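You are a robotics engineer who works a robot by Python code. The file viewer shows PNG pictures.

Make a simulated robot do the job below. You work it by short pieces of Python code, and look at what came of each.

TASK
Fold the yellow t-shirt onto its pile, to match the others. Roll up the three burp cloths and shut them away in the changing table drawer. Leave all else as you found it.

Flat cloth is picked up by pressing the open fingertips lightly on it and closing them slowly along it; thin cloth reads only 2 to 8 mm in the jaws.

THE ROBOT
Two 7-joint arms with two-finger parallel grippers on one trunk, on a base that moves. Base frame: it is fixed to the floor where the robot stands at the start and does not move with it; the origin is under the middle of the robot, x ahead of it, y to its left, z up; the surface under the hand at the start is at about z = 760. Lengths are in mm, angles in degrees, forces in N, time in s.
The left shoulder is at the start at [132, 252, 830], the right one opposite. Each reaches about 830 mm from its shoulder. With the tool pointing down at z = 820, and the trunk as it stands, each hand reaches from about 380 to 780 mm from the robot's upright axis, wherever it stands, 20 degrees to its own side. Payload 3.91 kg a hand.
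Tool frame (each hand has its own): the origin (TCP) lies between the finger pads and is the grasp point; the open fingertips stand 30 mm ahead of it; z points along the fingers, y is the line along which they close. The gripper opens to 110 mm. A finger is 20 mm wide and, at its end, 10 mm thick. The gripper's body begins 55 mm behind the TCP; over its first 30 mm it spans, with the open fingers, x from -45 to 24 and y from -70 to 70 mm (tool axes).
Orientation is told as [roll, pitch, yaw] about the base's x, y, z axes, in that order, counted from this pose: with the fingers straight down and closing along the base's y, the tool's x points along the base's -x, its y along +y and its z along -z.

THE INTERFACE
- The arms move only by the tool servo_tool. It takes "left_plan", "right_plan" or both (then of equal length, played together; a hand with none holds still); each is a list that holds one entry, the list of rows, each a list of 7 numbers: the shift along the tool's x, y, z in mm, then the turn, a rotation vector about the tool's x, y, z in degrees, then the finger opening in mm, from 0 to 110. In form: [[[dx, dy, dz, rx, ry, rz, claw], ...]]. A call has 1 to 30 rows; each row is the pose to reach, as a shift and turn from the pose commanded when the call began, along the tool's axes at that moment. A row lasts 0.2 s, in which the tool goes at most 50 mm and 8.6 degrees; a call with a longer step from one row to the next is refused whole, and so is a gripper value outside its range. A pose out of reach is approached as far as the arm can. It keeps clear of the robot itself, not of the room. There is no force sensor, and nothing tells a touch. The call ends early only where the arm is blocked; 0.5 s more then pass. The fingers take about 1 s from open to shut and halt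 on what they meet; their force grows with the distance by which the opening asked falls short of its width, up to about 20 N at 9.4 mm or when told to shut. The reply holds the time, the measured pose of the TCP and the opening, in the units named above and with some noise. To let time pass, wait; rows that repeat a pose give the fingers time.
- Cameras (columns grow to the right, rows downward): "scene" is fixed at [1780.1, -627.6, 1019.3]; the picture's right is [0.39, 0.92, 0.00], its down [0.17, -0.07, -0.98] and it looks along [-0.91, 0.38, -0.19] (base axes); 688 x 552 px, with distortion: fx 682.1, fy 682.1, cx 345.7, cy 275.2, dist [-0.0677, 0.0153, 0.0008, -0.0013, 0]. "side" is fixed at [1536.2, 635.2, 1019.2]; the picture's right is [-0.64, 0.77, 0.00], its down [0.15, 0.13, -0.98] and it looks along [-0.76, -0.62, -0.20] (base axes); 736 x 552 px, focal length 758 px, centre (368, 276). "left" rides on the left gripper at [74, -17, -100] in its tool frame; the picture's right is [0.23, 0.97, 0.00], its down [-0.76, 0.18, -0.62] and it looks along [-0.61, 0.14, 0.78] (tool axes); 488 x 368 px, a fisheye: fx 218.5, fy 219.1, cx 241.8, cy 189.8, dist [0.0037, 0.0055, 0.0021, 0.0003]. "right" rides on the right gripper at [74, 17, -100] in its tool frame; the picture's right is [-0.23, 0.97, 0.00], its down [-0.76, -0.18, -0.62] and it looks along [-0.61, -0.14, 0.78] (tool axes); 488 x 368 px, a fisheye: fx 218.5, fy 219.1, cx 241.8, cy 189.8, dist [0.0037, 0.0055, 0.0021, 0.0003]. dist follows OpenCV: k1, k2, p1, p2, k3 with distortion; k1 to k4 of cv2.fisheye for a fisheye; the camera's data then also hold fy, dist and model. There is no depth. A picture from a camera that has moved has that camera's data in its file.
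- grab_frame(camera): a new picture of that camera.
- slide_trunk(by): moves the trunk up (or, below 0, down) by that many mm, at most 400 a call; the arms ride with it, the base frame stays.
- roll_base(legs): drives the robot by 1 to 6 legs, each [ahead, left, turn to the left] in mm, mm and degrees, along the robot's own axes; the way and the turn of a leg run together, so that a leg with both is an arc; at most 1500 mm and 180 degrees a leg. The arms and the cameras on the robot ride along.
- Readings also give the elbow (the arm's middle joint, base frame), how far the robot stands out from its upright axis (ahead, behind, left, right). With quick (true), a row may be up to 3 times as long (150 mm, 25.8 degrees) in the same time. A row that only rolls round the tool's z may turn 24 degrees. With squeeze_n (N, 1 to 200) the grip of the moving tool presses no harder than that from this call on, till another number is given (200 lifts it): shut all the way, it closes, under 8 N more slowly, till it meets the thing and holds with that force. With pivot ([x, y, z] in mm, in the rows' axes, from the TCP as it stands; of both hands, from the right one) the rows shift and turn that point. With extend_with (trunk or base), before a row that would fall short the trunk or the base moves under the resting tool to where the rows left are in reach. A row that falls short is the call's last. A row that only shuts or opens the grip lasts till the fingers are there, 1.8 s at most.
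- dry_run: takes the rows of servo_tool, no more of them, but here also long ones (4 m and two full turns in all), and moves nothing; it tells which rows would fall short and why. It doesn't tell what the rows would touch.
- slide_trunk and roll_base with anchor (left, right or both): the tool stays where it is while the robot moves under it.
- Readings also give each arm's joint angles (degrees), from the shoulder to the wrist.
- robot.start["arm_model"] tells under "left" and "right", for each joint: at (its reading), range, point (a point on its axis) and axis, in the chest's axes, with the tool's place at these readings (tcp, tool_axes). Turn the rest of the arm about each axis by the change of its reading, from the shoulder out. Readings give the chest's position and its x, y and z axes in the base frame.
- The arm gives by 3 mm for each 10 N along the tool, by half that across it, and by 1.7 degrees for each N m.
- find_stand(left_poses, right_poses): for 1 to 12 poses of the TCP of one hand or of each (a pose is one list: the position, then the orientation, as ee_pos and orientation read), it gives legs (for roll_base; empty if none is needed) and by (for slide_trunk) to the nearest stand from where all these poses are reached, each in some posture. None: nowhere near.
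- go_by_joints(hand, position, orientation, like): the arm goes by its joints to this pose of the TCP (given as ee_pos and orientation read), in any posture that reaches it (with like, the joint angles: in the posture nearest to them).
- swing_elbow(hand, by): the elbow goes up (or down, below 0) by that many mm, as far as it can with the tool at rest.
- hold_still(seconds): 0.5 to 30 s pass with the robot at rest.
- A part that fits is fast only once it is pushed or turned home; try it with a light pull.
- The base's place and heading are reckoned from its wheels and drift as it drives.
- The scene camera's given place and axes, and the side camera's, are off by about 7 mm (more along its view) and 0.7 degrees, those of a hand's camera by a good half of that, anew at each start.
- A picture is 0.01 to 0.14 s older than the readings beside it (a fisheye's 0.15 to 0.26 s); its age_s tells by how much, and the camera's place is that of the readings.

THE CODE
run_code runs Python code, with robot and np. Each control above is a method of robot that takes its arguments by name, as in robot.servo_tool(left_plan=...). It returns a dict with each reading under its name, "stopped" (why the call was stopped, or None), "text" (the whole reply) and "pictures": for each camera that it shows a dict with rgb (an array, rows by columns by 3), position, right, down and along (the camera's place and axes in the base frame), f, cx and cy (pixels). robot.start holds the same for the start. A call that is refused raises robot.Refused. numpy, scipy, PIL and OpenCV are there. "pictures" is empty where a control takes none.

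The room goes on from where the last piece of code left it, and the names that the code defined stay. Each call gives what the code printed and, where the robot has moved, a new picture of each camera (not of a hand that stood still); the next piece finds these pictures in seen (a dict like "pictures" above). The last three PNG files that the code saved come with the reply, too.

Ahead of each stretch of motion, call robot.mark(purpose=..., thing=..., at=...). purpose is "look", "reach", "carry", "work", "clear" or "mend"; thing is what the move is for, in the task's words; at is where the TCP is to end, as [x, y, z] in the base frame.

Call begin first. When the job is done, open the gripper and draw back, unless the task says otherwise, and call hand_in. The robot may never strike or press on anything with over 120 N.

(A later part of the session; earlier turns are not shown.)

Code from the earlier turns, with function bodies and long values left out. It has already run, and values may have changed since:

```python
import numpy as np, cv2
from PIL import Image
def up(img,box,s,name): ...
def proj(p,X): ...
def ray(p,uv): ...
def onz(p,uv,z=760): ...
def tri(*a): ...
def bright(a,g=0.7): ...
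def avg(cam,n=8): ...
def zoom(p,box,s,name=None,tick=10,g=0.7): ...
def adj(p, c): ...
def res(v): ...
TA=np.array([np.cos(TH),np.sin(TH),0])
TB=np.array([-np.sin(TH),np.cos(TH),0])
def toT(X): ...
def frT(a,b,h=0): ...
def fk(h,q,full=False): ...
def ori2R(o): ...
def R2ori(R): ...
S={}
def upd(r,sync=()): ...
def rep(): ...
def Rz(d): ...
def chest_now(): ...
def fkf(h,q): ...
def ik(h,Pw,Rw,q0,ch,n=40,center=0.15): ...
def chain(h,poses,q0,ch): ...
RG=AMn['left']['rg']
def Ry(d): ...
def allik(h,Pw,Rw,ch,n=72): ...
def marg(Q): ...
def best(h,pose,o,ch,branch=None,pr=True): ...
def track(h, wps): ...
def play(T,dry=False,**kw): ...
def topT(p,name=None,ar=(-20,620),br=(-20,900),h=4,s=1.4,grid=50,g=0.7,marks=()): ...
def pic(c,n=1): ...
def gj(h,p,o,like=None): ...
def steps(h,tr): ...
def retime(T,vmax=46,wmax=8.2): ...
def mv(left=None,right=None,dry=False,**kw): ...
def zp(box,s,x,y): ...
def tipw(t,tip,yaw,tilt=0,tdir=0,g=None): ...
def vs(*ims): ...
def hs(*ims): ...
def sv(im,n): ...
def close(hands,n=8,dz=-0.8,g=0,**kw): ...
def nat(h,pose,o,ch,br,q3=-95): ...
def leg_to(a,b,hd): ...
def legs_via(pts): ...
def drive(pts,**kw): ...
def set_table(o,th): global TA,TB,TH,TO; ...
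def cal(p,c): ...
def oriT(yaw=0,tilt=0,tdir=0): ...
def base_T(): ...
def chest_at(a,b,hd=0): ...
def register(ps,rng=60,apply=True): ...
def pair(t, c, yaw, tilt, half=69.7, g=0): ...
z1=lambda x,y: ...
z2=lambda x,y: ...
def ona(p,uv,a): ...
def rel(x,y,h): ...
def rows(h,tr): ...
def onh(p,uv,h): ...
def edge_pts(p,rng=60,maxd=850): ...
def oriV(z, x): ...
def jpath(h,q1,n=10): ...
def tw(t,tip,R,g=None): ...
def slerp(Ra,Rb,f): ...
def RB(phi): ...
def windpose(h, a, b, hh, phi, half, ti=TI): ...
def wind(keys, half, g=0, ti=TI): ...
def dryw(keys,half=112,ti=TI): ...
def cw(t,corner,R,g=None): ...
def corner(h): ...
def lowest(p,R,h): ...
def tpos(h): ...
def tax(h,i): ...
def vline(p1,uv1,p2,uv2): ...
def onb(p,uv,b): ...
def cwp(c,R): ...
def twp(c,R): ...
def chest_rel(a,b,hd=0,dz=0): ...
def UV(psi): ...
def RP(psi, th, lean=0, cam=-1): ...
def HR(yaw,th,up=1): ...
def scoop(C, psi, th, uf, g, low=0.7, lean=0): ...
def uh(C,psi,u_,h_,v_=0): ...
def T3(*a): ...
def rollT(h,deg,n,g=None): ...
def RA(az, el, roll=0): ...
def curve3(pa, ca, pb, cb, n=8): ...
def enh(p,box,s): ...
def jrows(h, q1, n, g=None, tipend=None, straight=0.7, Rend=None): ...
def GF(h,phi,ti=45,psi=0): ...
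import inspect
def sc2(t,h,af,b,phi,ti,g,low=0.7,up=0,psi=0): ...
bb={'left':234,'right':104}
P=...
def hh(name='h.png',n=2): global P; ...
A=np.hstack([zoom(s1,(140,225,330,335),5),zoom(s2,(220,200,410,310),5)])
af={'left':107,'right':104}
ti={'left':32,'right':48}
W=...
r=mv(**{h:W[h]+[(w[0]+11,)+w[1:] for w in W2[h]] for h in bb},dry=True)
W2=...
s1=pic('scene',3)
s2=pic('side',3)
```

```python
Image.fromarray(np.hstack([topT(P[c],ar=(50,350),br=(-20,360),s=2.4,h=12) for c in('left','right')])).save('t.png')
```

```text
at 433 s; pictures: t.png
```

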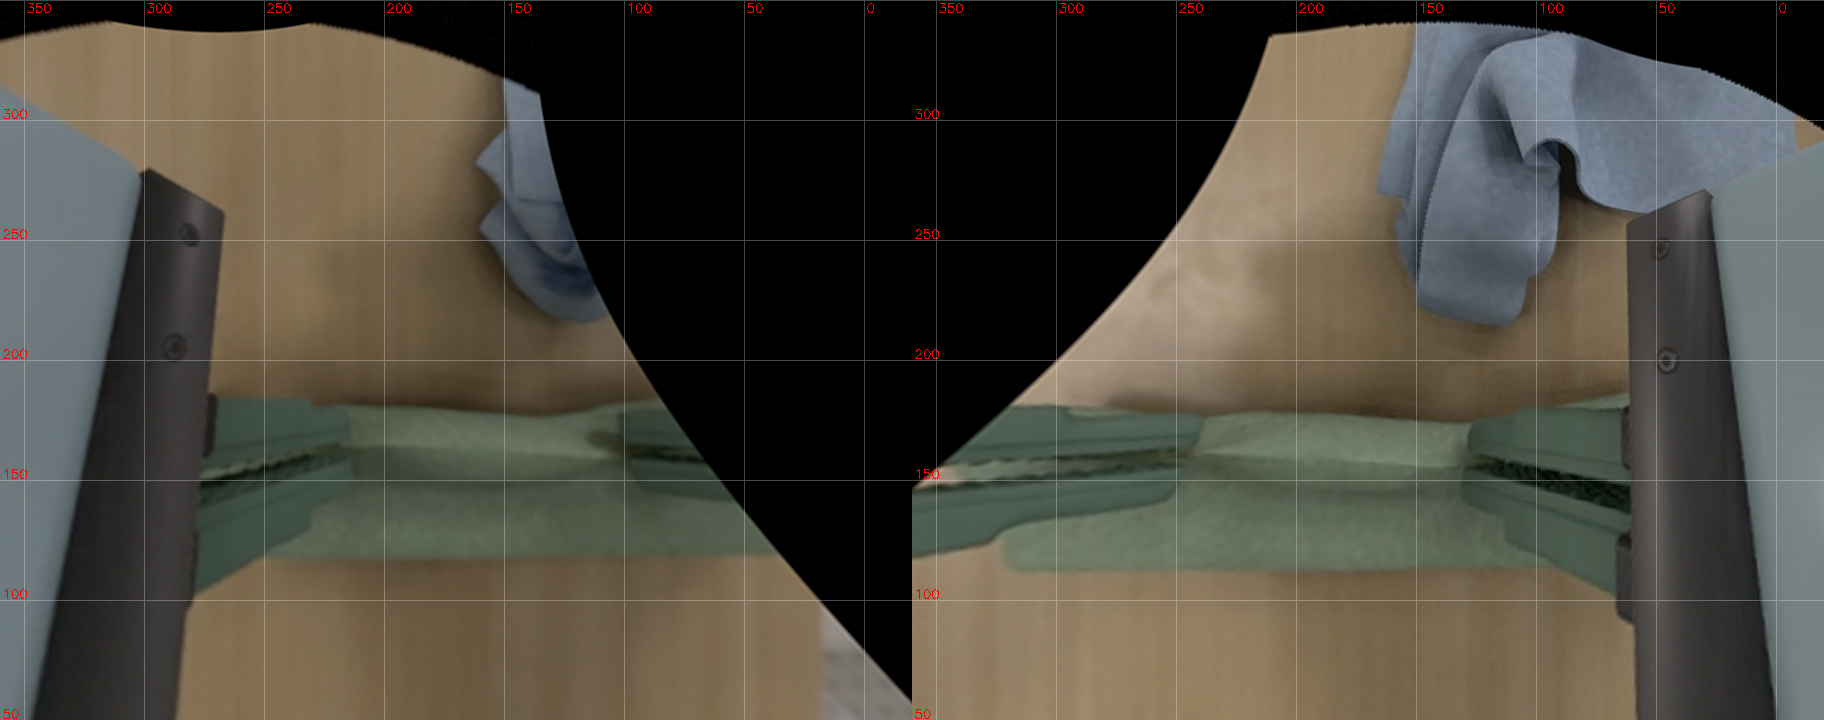

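```python
ch=chest_now(); print(RG.tolist())
for h in('left','right'):
  for cam in(-1,1):
    for nm,tip,lean in(('grip',(148,168,1),0),('grip l15',(148,168,1),15 if h=='right' else -15),('high',(180,60,170),0),('over',(254,-120,40),0),('place',(200,-78,-109),0)):
        R=RP(0,0,lean,cam); p=tw(0,tip,R)[1]
        print(h,cam,nm,[nat(h,p,R,ch,b_,q3) for b_ in '+-' for q3 in(-90,)])
```

```text
[[-66.0, 170.0], [-23.0, 147.0], [-147.0, 147.0], [2.0, 144.0], [-164.0, 164.0], [-115.0, 115.0], [-172.0, 172.0]]
left -1 grip [([97, 47, -91, 105, -108, 78, -30], 36), ([97, 47, -91, 105, 72, -78, 150], 22)]
left -1 grip l15 [([95, 54, -90, 104, -97, 64, -41], 39), ([95, 54, -90, 104, 83, -64, 139], 33)]
left -1 high [([119, 31, -91, 100, -88, 90, -21], 24), ([119, 31, -91, 100, 92, -90, 159], 13)]
left -1 over [([104, -7, -90, 48, -101, 83, -34], 15), ([104, -7, -90, 48, 79, -83, 146], 15)]
left -1 place [([87, 0, -91, 56, -115, 73, -30], 23), ([87, 0, -91, 56, 65, -73, 150], 22)]
left 1 grip [([97, 47, -91, 105, -108, 78, 150], 22), ([97, 47, -91, 105, 72, -78, -30], 36)]
left 1 grip l15 [([95, 54, -90, 104, -97, 64, 139], 33), ([95, 54, -90, 104, 83, -64, -41], 39)]
left 1 high [([119, 31, -91, 100, -88, 90, 159], 13), ([119, 31, -91, 100, 92, -90, -21], 24)]
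left 1 over [([104, -7, -90, 48, -101, 83, 146], 15), ([104, -7, -90, 48, 79, -83, -34], 15)]
left 1 place [([87, 0, -91, 56, -115, 73, 150], 22), ([87, 0, -91, 56, 65, -73, -30], 23)]
right -1 grip ['far', 'far']
right -1 grip l15 [([95, -22, -90, 45, -104, 68, 158], 0), ([95, -22, -90, 45, 76, -68, -22], 0)]
right -1 high [([118, -11, -90, 62, -88, 90, 163], 9), ([118, -11, -90, 62, 92, -90, -17], 12)]
right -1 over [([103, 12, -89, 69, -101, 83, 147], 25), ([103, 12, -89, 69, 79, -83, -33], 31)]
right -1 place [([87, 5, -90, 61, -115, 73, 150], 22), ([87, 5, -90, 61, 65, -73, -30], 27)]
right 1 grip ['far', 'far']
right 1 grip l15 [([95, -22, -90, 45, -104, 68, -22], 0), ([95, -22, -90, 45, 76, -68, 158], 0)]
right 1 high [([118, -11, -90, 62, -88, 90, -17], 12), ([118, -11, -90, 62, 92, -90, 163], 9)]
right 1 over [([103, 12, -89, 69, -101, 83, -33], 31), ([103, 12, -89, 69, 79, -83, 147], 25)]
right 1 place [([87, 5, -90, 61, -115, 73, -30], 27), ([87, 5, -90, 61, 65, -73, 150], 22)]
at 433 s; pictures: none, as the robot has not moved
```

```python
WL=[cw(2,(170,234,18),GF('left',22,32),13),cw(4,(167,234,34),GF('left',17,30),22),cw(8,(152,212,62),GF('left',4,14),70)]
WR=[cw(2,(170,104,18),GF('right',22,48),13),cw(4,(167,100,36),GF('right',18,48),20),cw(8,(160,10,105),GF('right',6,52),24)]
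r=mv(left=WL,right=WR,dry=True)
if 'every' in r['text']:
    robot.mark(purpose='clear',thing='green burp cloth',at=frT(*WR[-1][1]).tolist())
    mv(left=WL,right=WR); rep()
    hh()
    s1=pic('scene',3); s2=pic('side',3)
    Image.fromarray(np.hstack([zoom(s1,(140,225,330,335),5),zoom(s2,(200,200,390,310),5)])).save('z.png')
    Image.fromarray(np.hstack([topT(P[c],ar=(50,350),br=(-20,360),s=2.4,h=12) for c in('left','right')])).save('t.png')
    ch=chest_now()
    for q3 in(-70,-90,-110): print(nat('right',(140,-350,160),HR(45,25),ch,'+',q3))
```

```text
left rows 8 max step 15.0 mm 6.1 deg
right rows 8 max step 36.4 mm 3.7 deg
every row is in reach
left T [153.2 209.7  93. ] cmd [154.2 209.6  93.5] ori [4.3, 14.1, 92.2] open 70.1 q [101, 58, -87, 104, 93, -75, 134] elb [-62. 453. 324.]
right T [161.5  -6.  131.9] cmd [162.8  -7.5 131.2] ori [-9.4, 51.7, -96.1] open 23.7 q [113, 23, -108, 94, 127, -27, 135] elb [  56. -423.  349.]
t 435.5 stopped None base [159.1, -659.4, 1.0] chest [205.8, -659.0, 1146.0] trunk [-401.0, 114.0] out [553.0, 291.0, 588.0, 429.0]
([69, 85, -72, 126, 88, 5, -127], 18)
([89, 85, -94, 126, 89, 7, -128], 18)
([109, 85, -115, 126, 90, 8, -128], 18)
at 436 s; pictures: scene, right, left, side, h.png, z.png, t.png
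```

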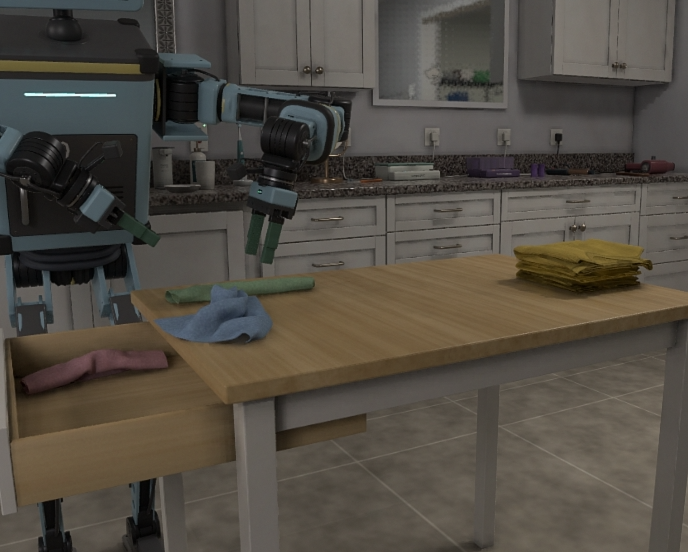

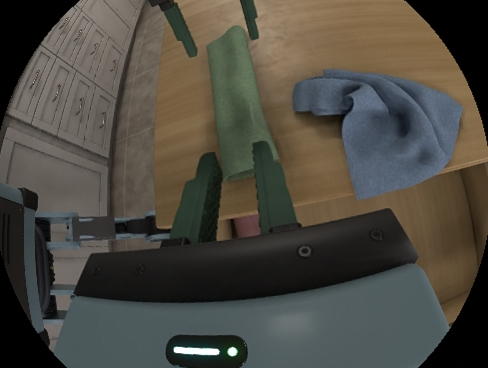

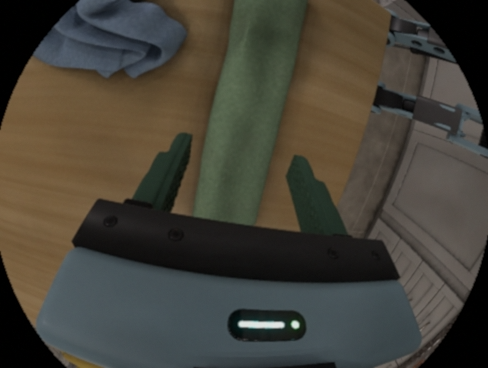

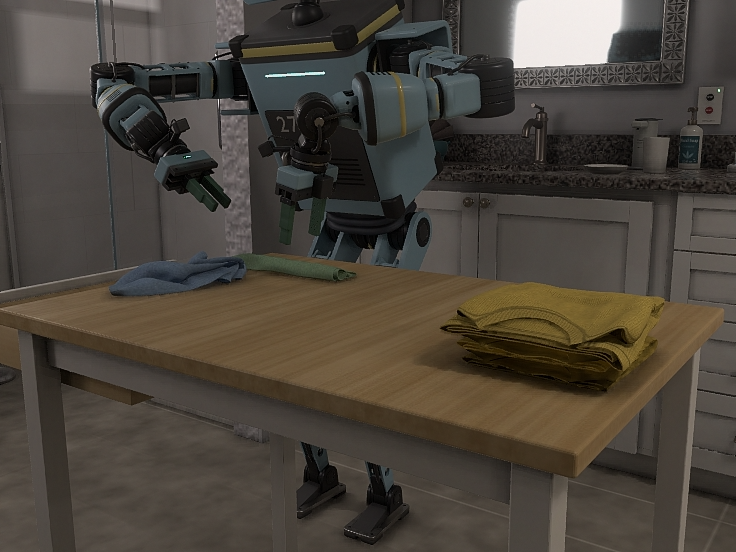

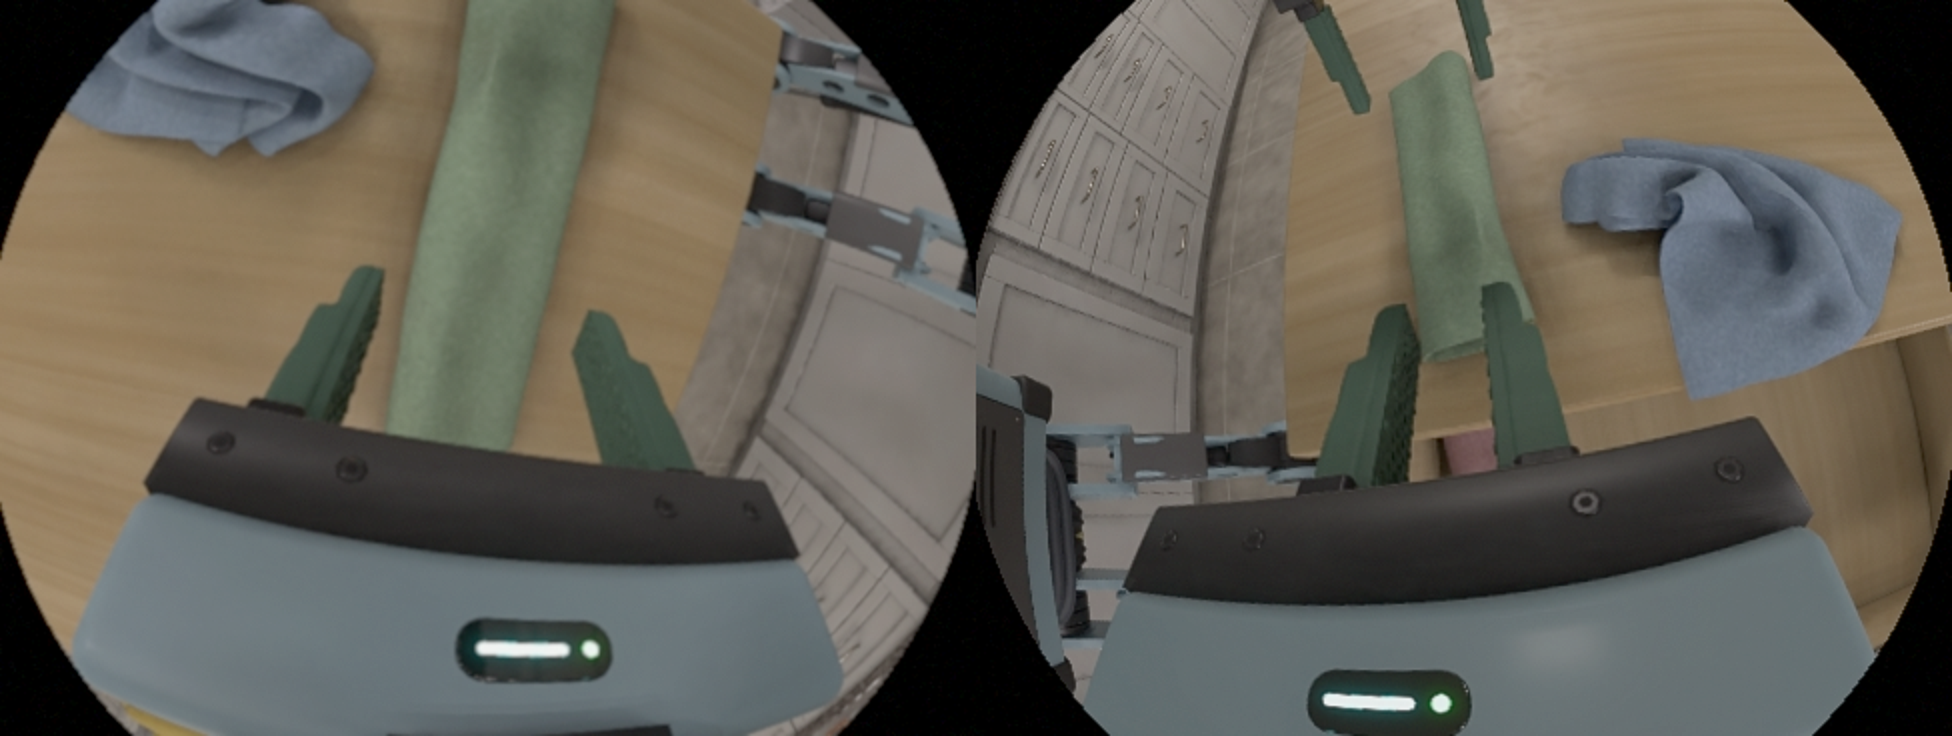

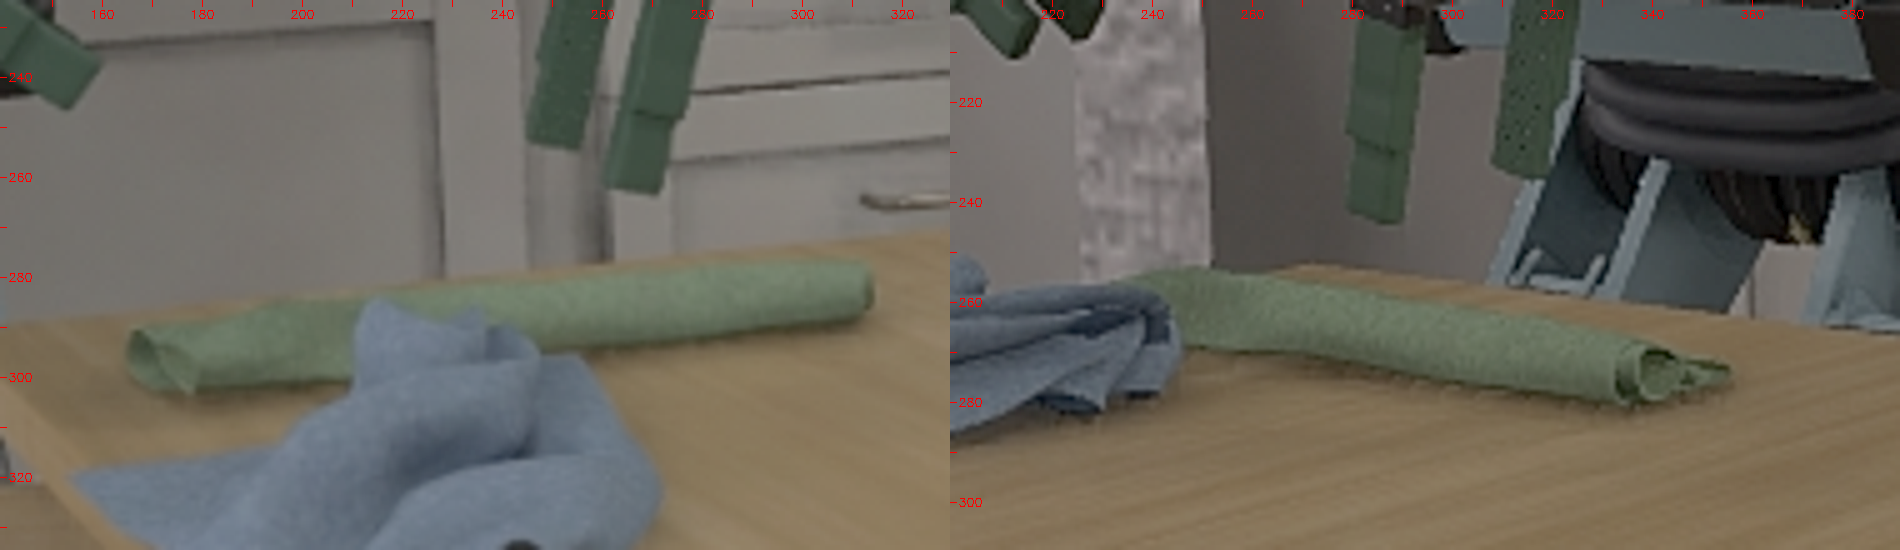

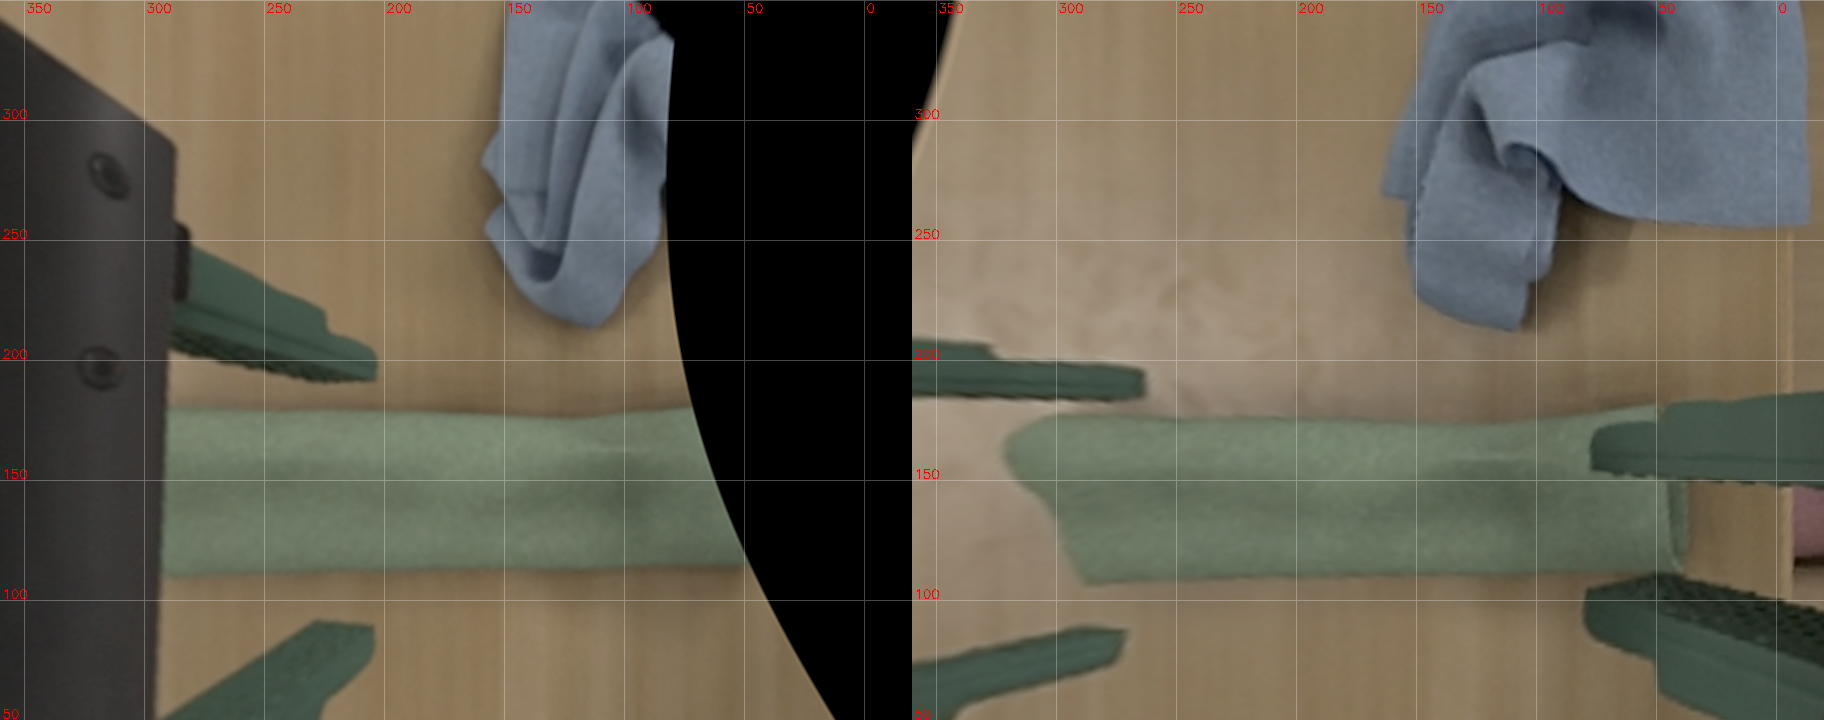

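```python
for nm,p,R in(('bite',(250,-16,10),HR(45,25)),('bite0',(250,-16,4),HR(45,8)),('wait',(230,-380,140),HR(45,30)),('wait2',(260,-400,120),HR(50,35)),('wait3',(220,-360,120),HR(55,45))):
    print(nm,[nat('right',p,R,ch,b_,q3) for b_ in '+' for q3 in(-70,-90,-110)])
```

```text
bite [([63, 17, -69, 83, 166, 20, 129], -2), ([76, 19, -89, 83, 150, 25, 162], 9), ([91, 17, -111, 83, 144, 34, -172], 0)]
bite0 [([61, 16, -70, 75, 97, 13, -152], 20), ([73, 18, -90, 75, 105, 25, -145], 27), ([85, 16, -110, 75, 114, 37, -136], 35)]
wait [([72, 74, -67, 106, -48, 9, 5], 37), ([89, 75, -87, 106, -13, 7, -26], 37), ([106, 74, -108, 106, 31, 7, -67], 37)]
wait2 [([75, 70, -71, 100, -61, 5, 14], 43), ([89, 71, -88, 100, 3, 3, -46], 43), ([106, 70, -110, 100, 69, 7, -108], 36)]
wait3 [([70, 72, -69, 116, -174, 19, 118], -10), ([86, 73, -88, 116, 174, 19, 133], -9), ([107, 72, -112, 116, 159, 21, 153], 4)]
at 436 s; pictures: none, as the robot has not moved
```

```python
def fkT(h,q):
    ch=chest_now(); P_,M,pts,_=fkf(h,np.array(q,float)); R=ch[1]@M; p=toT(ch[0]+ch[1]@P_); Mt_=np.stack([TA,TB,[0,0,1]],1)
    return p,R,(Mt_.T@R[:,2]).round(2),(Mt_.T@R[:,0]).round(2),toT(ch[0]+ch[1]@pts[3]).round()
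for q in([82,70,-90,96,70,28,-110],[80,72,-90,98,80,30,-120],[78,75,-90,96,90,30,-130],[80,70,-90,90,90,35,-130],[76,70,-92,96,100,32,-135]):
    p,R,z,x,e=fkT('right',q); print(q,p.round(),z,x,e)
```

```text
[82, 70, -90, 96, 70, 28, -110] [ 255. -411.  122.] [ 0.8  0.5 -0.1] [ 0.5 -0.8  0.4] [-144. -619.  297.]
[80, 72, -90, 98, 80, 30, -120] [ 246. -430.  117.] [ 0.9  0.5 -0.1] [ 0.4 -0.8  0.4] [-155. -624.  299.]
[78, 75, -90, 96, 90, 30, -130] [ 241. -490.   97.] [ 0.9  0.3 -0.1] [ 0.3 -0.8  0.5] [-171. -631.  306.]
[80, 70, -90, 90, 90, 35, -130] [ 276. -490.  114.] [ 1.   0.3 -0. ] [ 0.2 -0.8  0.5] [-146. -619.  293.]
[76, 70, -92, 96, 100, 32, -135] [ 238. -456.   57.] [ 0.9  0.3 -0.2] [ 0.3 -0.9  0.3] [-153. -619.  284.]
at 436 s; pictures: none, as the robot has not moved
```

```python
q1=[82,66,-90,96,70,28,-110]
TR=jrows('right',q1,28,g=34,straight=0.6)
print([ (toT(p).round().tolist(),lowest(p,R,'right')[0][2]) for p,R,g in TR[::3]])
Rv=RP(0,0,0,-1)
TL=track('left',[tw(6,(146,176,42),RP(0,0,-3,-1),82),tw(11,(145,167,10),Rv,82),tw(14,(145,166,1.4),Rv,80)])
T=retime({'left':TL,'right':TR}); r=play(T,dry=True)
```

```text
[([167.0, -15.0, 130.0], np.float64(104.0)), ([181.0, -42.0, 128.0], np.float64(99.0)), ([196.0, -75.0, 125.0], np.float64(96.0)), ([213.0, -117.0, 122.0], np.float64(90.0)), ([229.0, -166.0, 119.0], np.float64(80.0)), ([242.0, -219.0, 117.0], np.float64(57.0)), ([251.0, -268.0, 117.0], np.float64(41.0)), ([256.0, -310.0, 117.0], np.float64(56.0)), ([258.0, -343.0, 118.0], np.float64(57.0)), ([259.0, -371.0, 119.0], np.float64(53.0))]
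left rows 36 max step 7.6 mm 2.3 deg
right rows 36 max step 11.4 mm 8.0 deg
every row is in reach
at 436 s; pictures: scene, side
```

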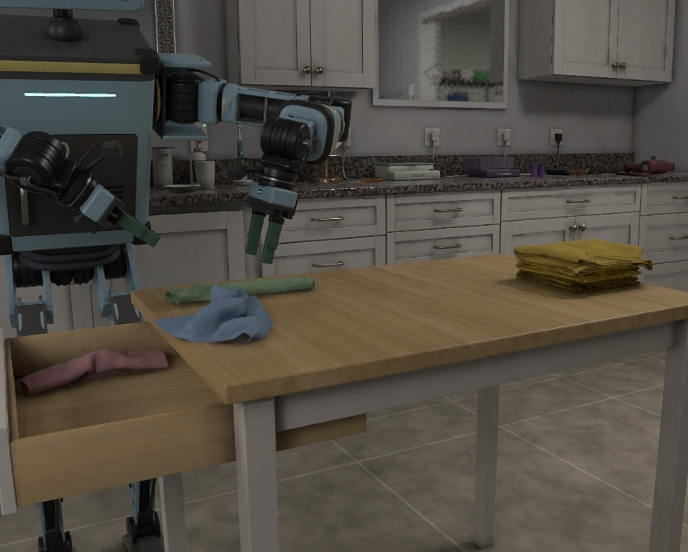

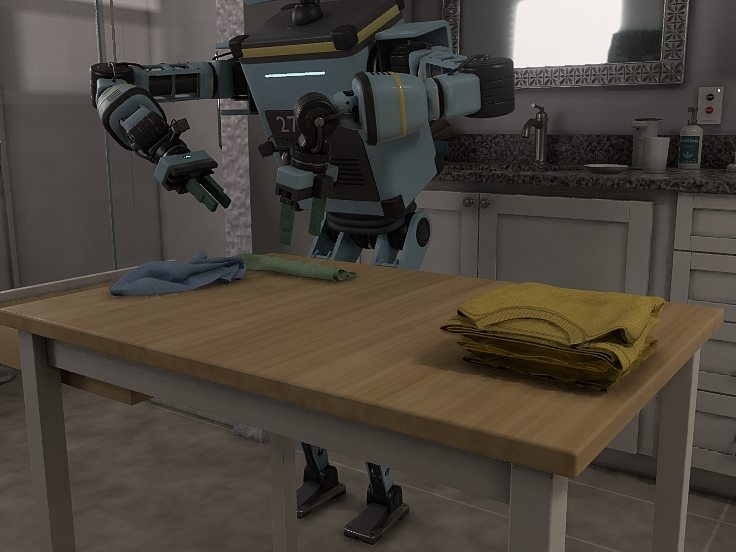

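```python
TL=track('left',[tw(12,(146,176,44),RP(0,0,-3,-1),82),tw(23,(145,167,12),Rv,82),tw(28,(145,166,1.4),Rv,80)])
T=retime({'left':TL,'right':TR})
robot.mark(purpose='reach',thing='green burp cloth',at=TL[-1][0].tolist())
play(T); rep()
pl=pic('left',2)
close(['left'],n=10,dz=0,g=0,squeeze_n=4); rep()
hh()
s1=pic('scene',3); s2=pic('side',3)
Image.fromarray(np.hstack([zoom(s1,(140,225,330,335),5),zoom(s2,(200,200,390,310),5)])).save('z.png')
```

```text
left T [145.6 165.9  32.6] cmd [145.  166.   31.4] ori [-0.1, 0.1, 91.2] open 81.2 q [100, 47, -95, 106, 74, -76, 151] elb [-23. 412. 306.]
right T [ 257.4 -370.5  119.5] cmd [ 259.4 -371.4  119.5] ori [-88.5, 21.0, 127.0] open 33.6 q [37, 49, -22, 96, -38, 16, -25] elb [-195. -559.  154.]
t 443.8 stopped None base [159.2, -659.4, 1.0] chest [205.8, -659.0, 1145.8] trunk [-401.0, 114.0] out [616.0, 291.0, 546.0, 572.0]
left T [145.5 165.9  32.5] cmd [145.  166.   31.4] ori [-0.1, 0.0, 91.2] open 9.5 q [100, 47, -95, 106, 74, -76, 151] elb [-27. 412. 303.]
right T [ 257.5 -370.6  119.6] cmd [ 259.4 -371.4  119.5] ori [-88.4, 20.8, 127.0] open 33.6 q [37, 49, -22, 96, -38, 16, -25] elb [-195. -559.  154.]
t 454.1 stopped None base [159.2, -659.4, 1.0] chest [205.8, -659.0, 1145.8] trunk [-401.0, 114.0] out [616.0, 291.0, 546.0, 572.0]
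at 454 s; pictures: scene, right, left, side, h.png, z.png
```

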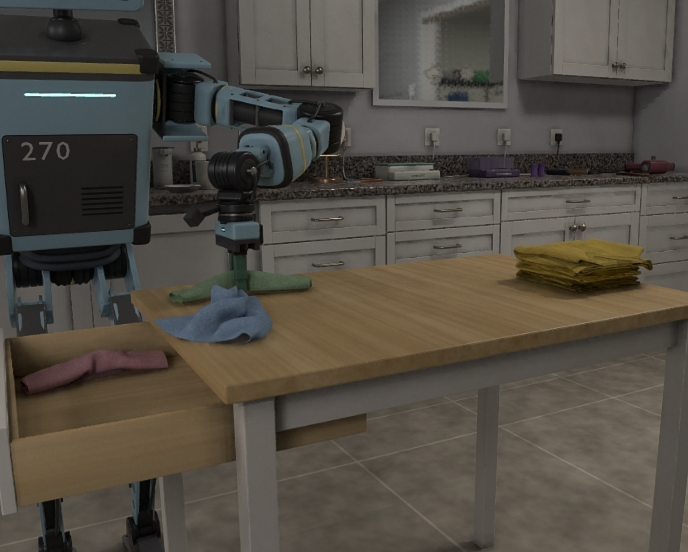

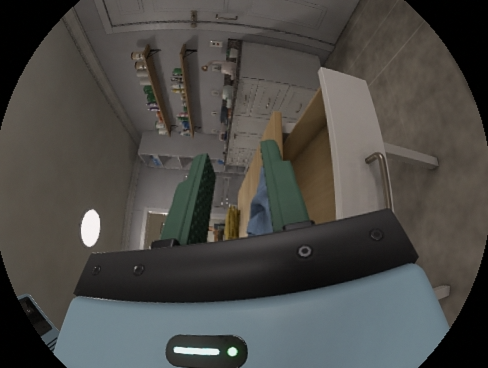

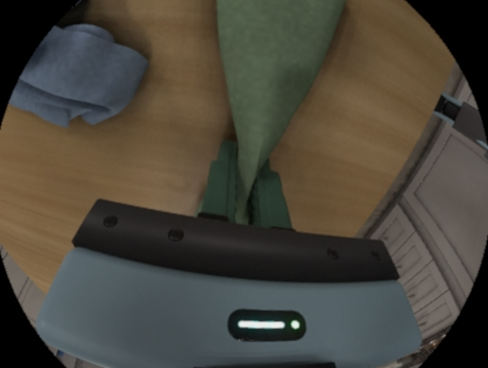

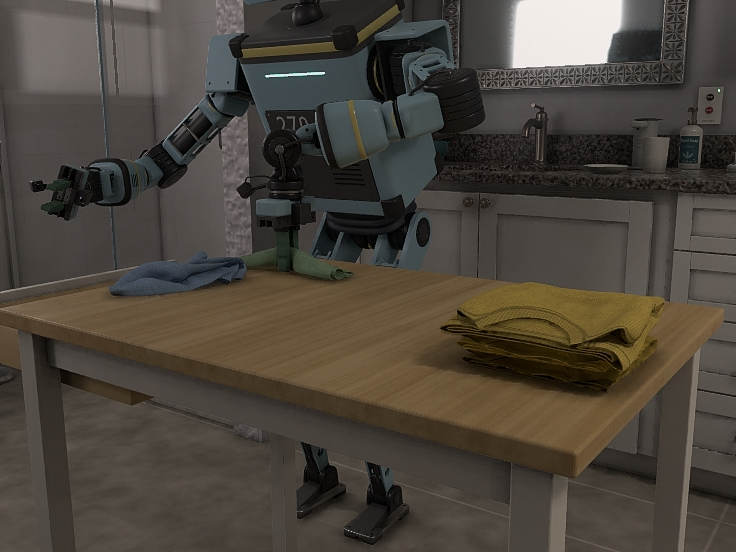

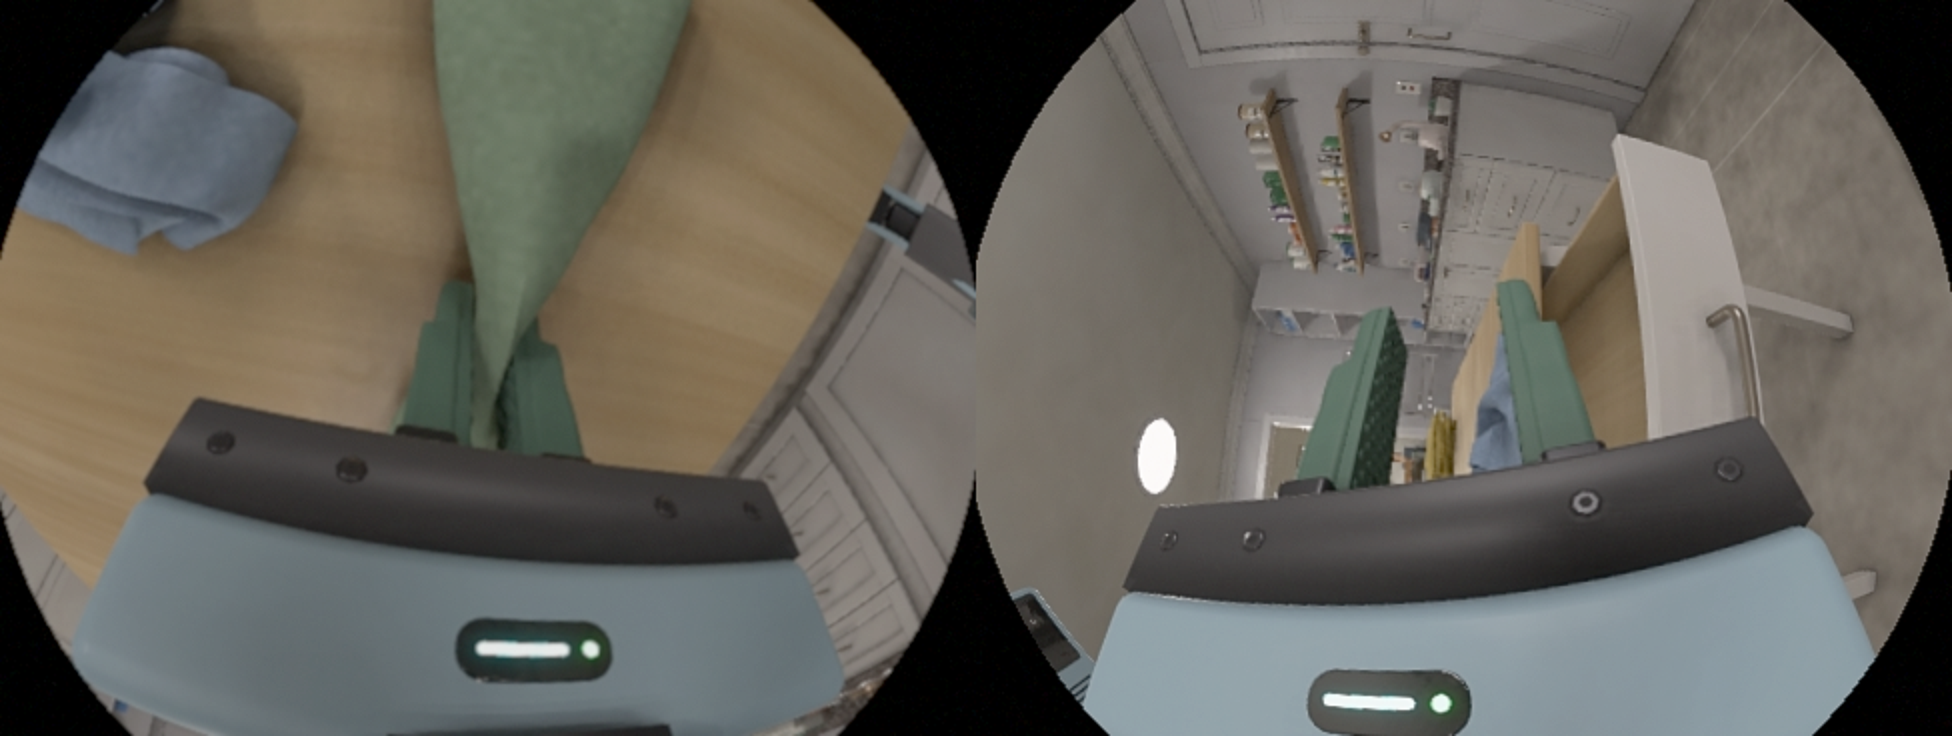

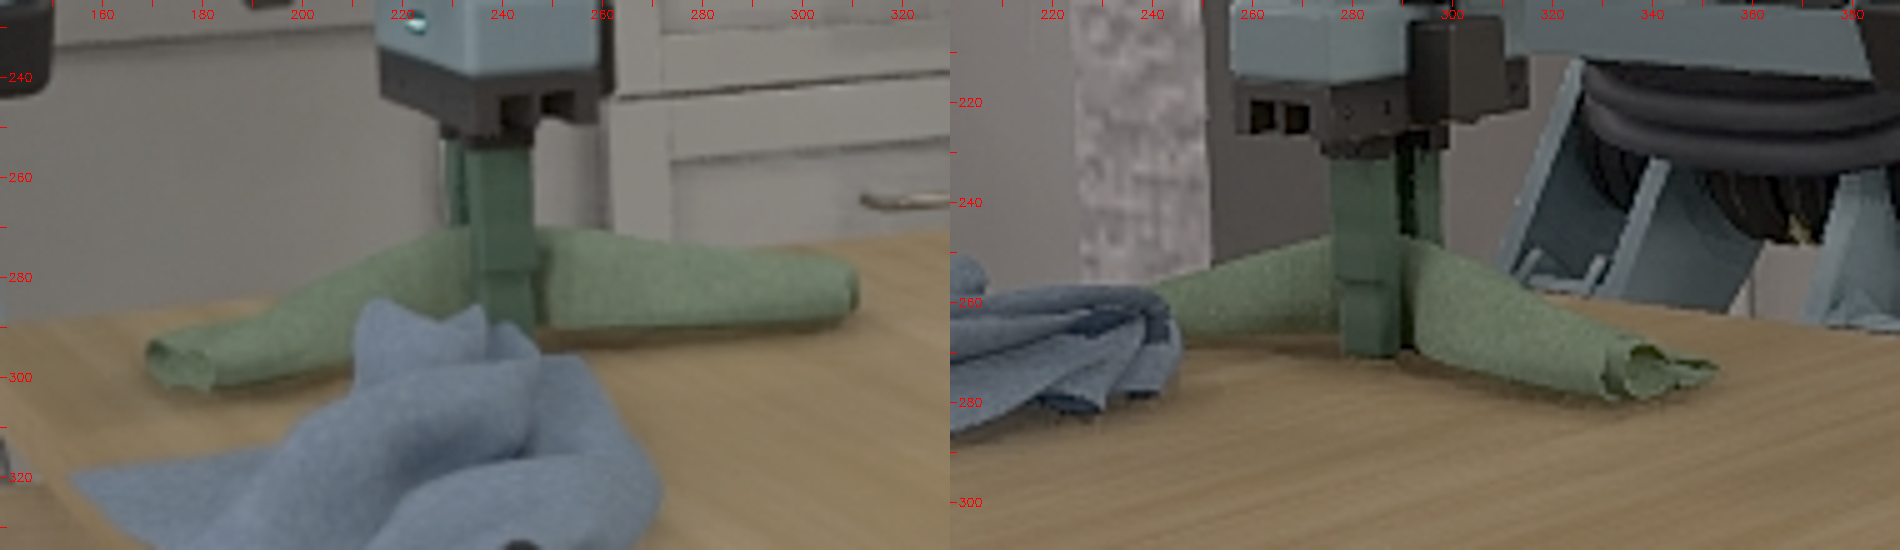

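```python
WL=[tw(5,(147,162,55),Rv,0),tw(10,(156,110,122),Rv,0),tw(16,(185,-20,135),Rv,0),tw(22,(222,-112,95),Rv,0)]
r=mv(left=WL,dry=True)
if 'every' in r['text']:
    robot.mark(purpose='carry',thing='green burp cloth',at=frT(*WL[-1][1]).tolist())
    mv(left=WL); rep()
    hh()
    s1=pic('scene',3); s2=pic('side',3)
    Image.fromarray(np.hstack([zoom(s1,(0,200,240,420),4),zoom(s2,(40,130,280,350),4)])).save('z.png')
```

```text
left rows 22 max step 25.2 mm 0.0 deg
every row is in reach
left T [ 221.8 -112.4  126.5] cmd [ 222. -112.  125.] ori [0.0, 0.0, 91.2] open 9.5 q [110, 0, -91, 66, 84, -86, 156] elb [ 71. 161. 334.]
right T [ 257.6 -370.7  119.6] cmd [ 259.4 -371.4  119.5] ori [-88.4, 20.8, 127.0] open 33.6 q [37, 49, -22, 97, -38, 16, -24] elb [-193. -560.  157.]
t 458.9 stopped None base [159.2, -659.4, 1.0] chest [205.8, -657.8, 1143.5] trunk [-401.0, 114.0] out [616.0, 291.0, 307.0, 573.0]
at 460 s; pictures: scene, left, side, h.png, z.png
```

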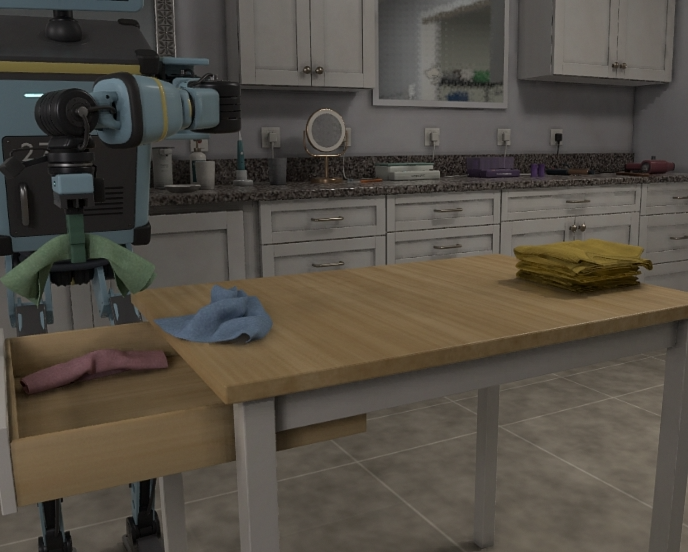

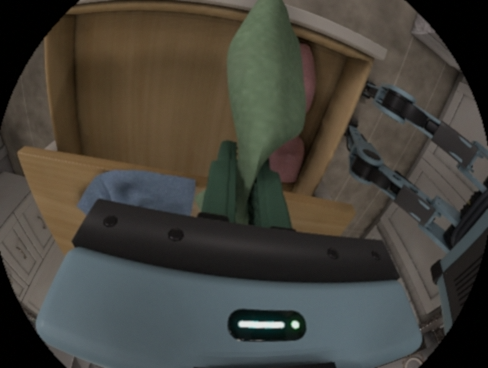

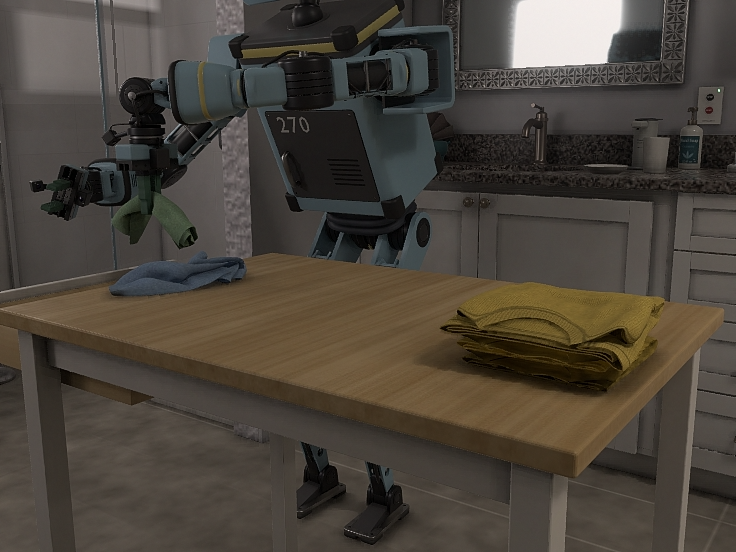

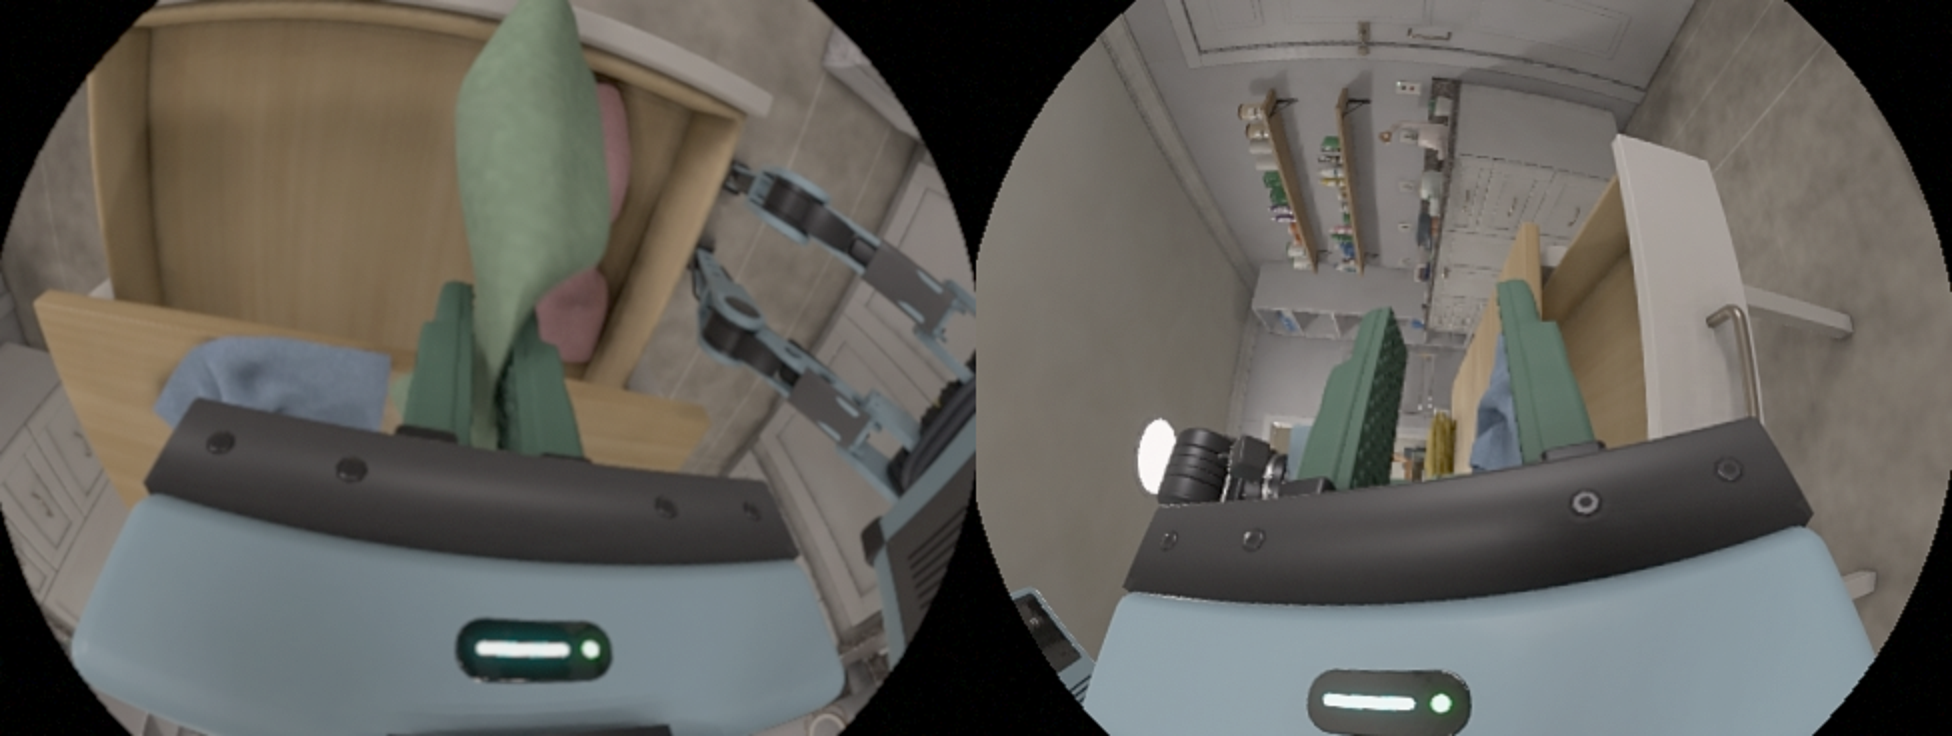

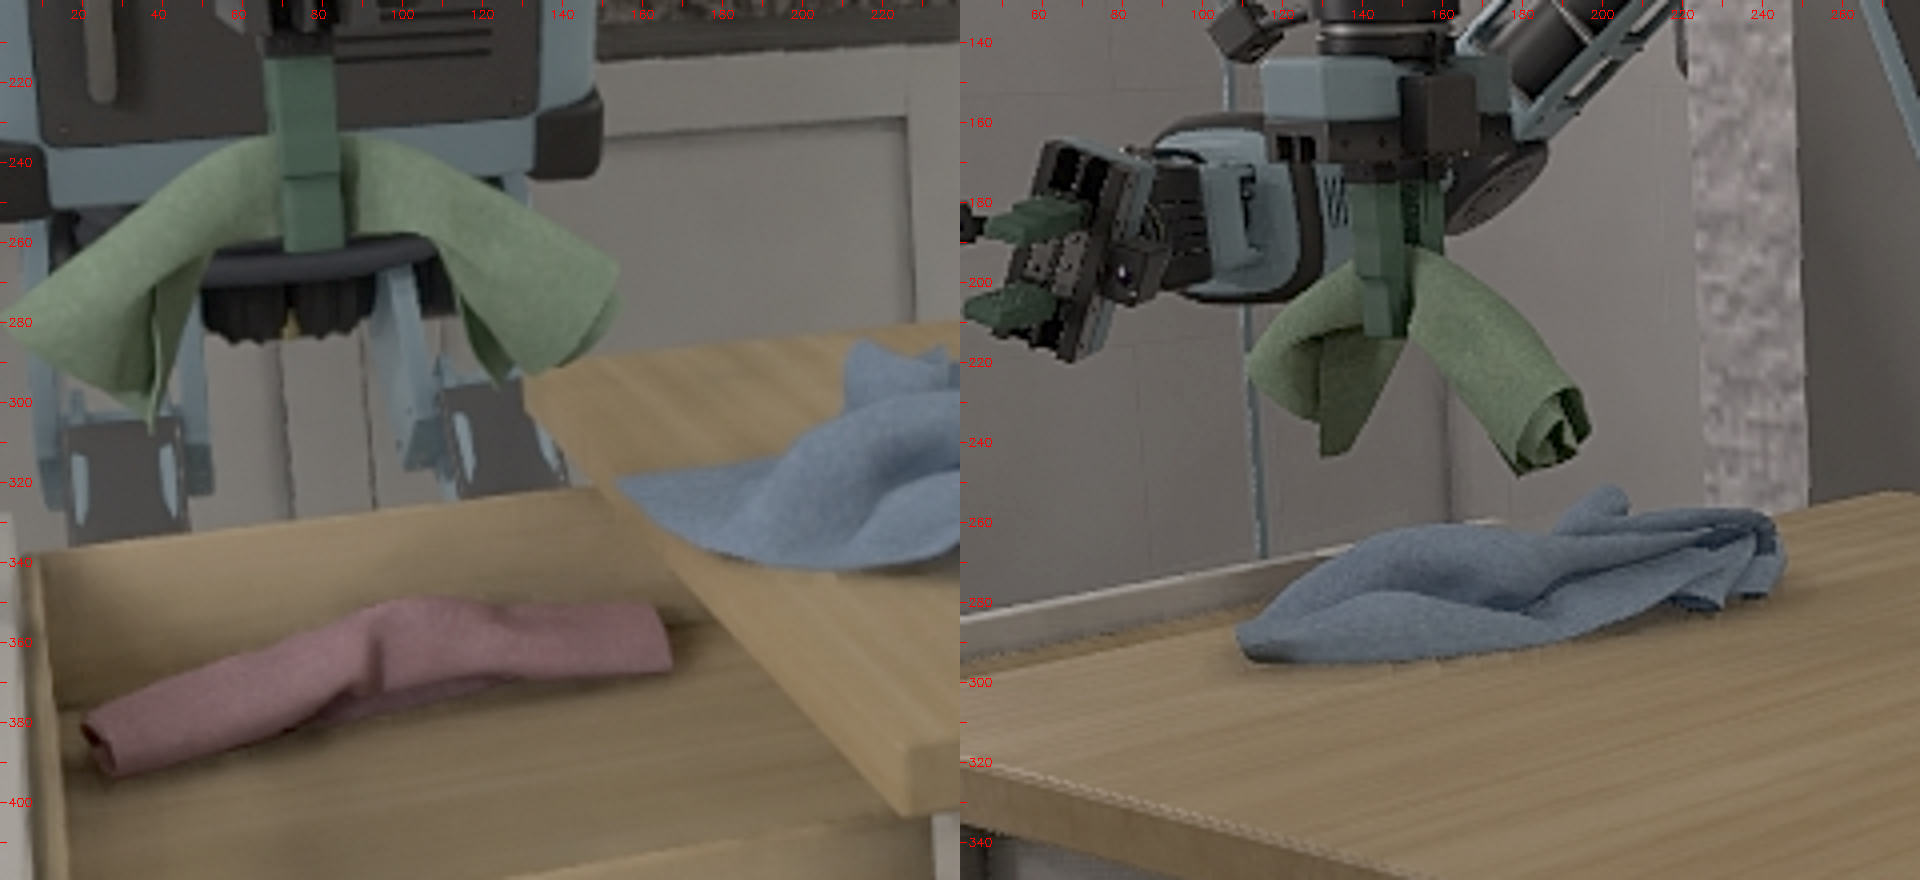

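```python
for nm,uv in(('right end top',(3,278)),('right bottom',(30,299)),('right flap',(37,307)),('left end top',(154,266)),('left bottom',(138,293)),('left flap',(125,296)),('tip',(78,262))):
    o=np.array(s1['position']); d=ray(s1,*uv) if len(inspect.signature(ray).parameters)==3 else ray(s1,uv)
    d=d[1] if isinstance(d,tuple) else d
    oT=toT(o); dT=toT(o+d)-oT; print(nm,(oT+dT*(225-oT[0])/dT[0]).round())
Image.fromarray(topT(P['left'],ar=(40,400),br=(-260,100),s=2.4,h=-105)).save('t.png')
```

```text
right end top [ 225. -215.   82.]
right bottom [ 225. -182.   47.]
right flap [ 225. -173.   34.]
left end top [225.   3.  79.]
left bottom [225. -24.  39.]
left flap [225. -45.  36.]
tip [ 225. -110.   96.]
at 460 s; pictures: t.png
```

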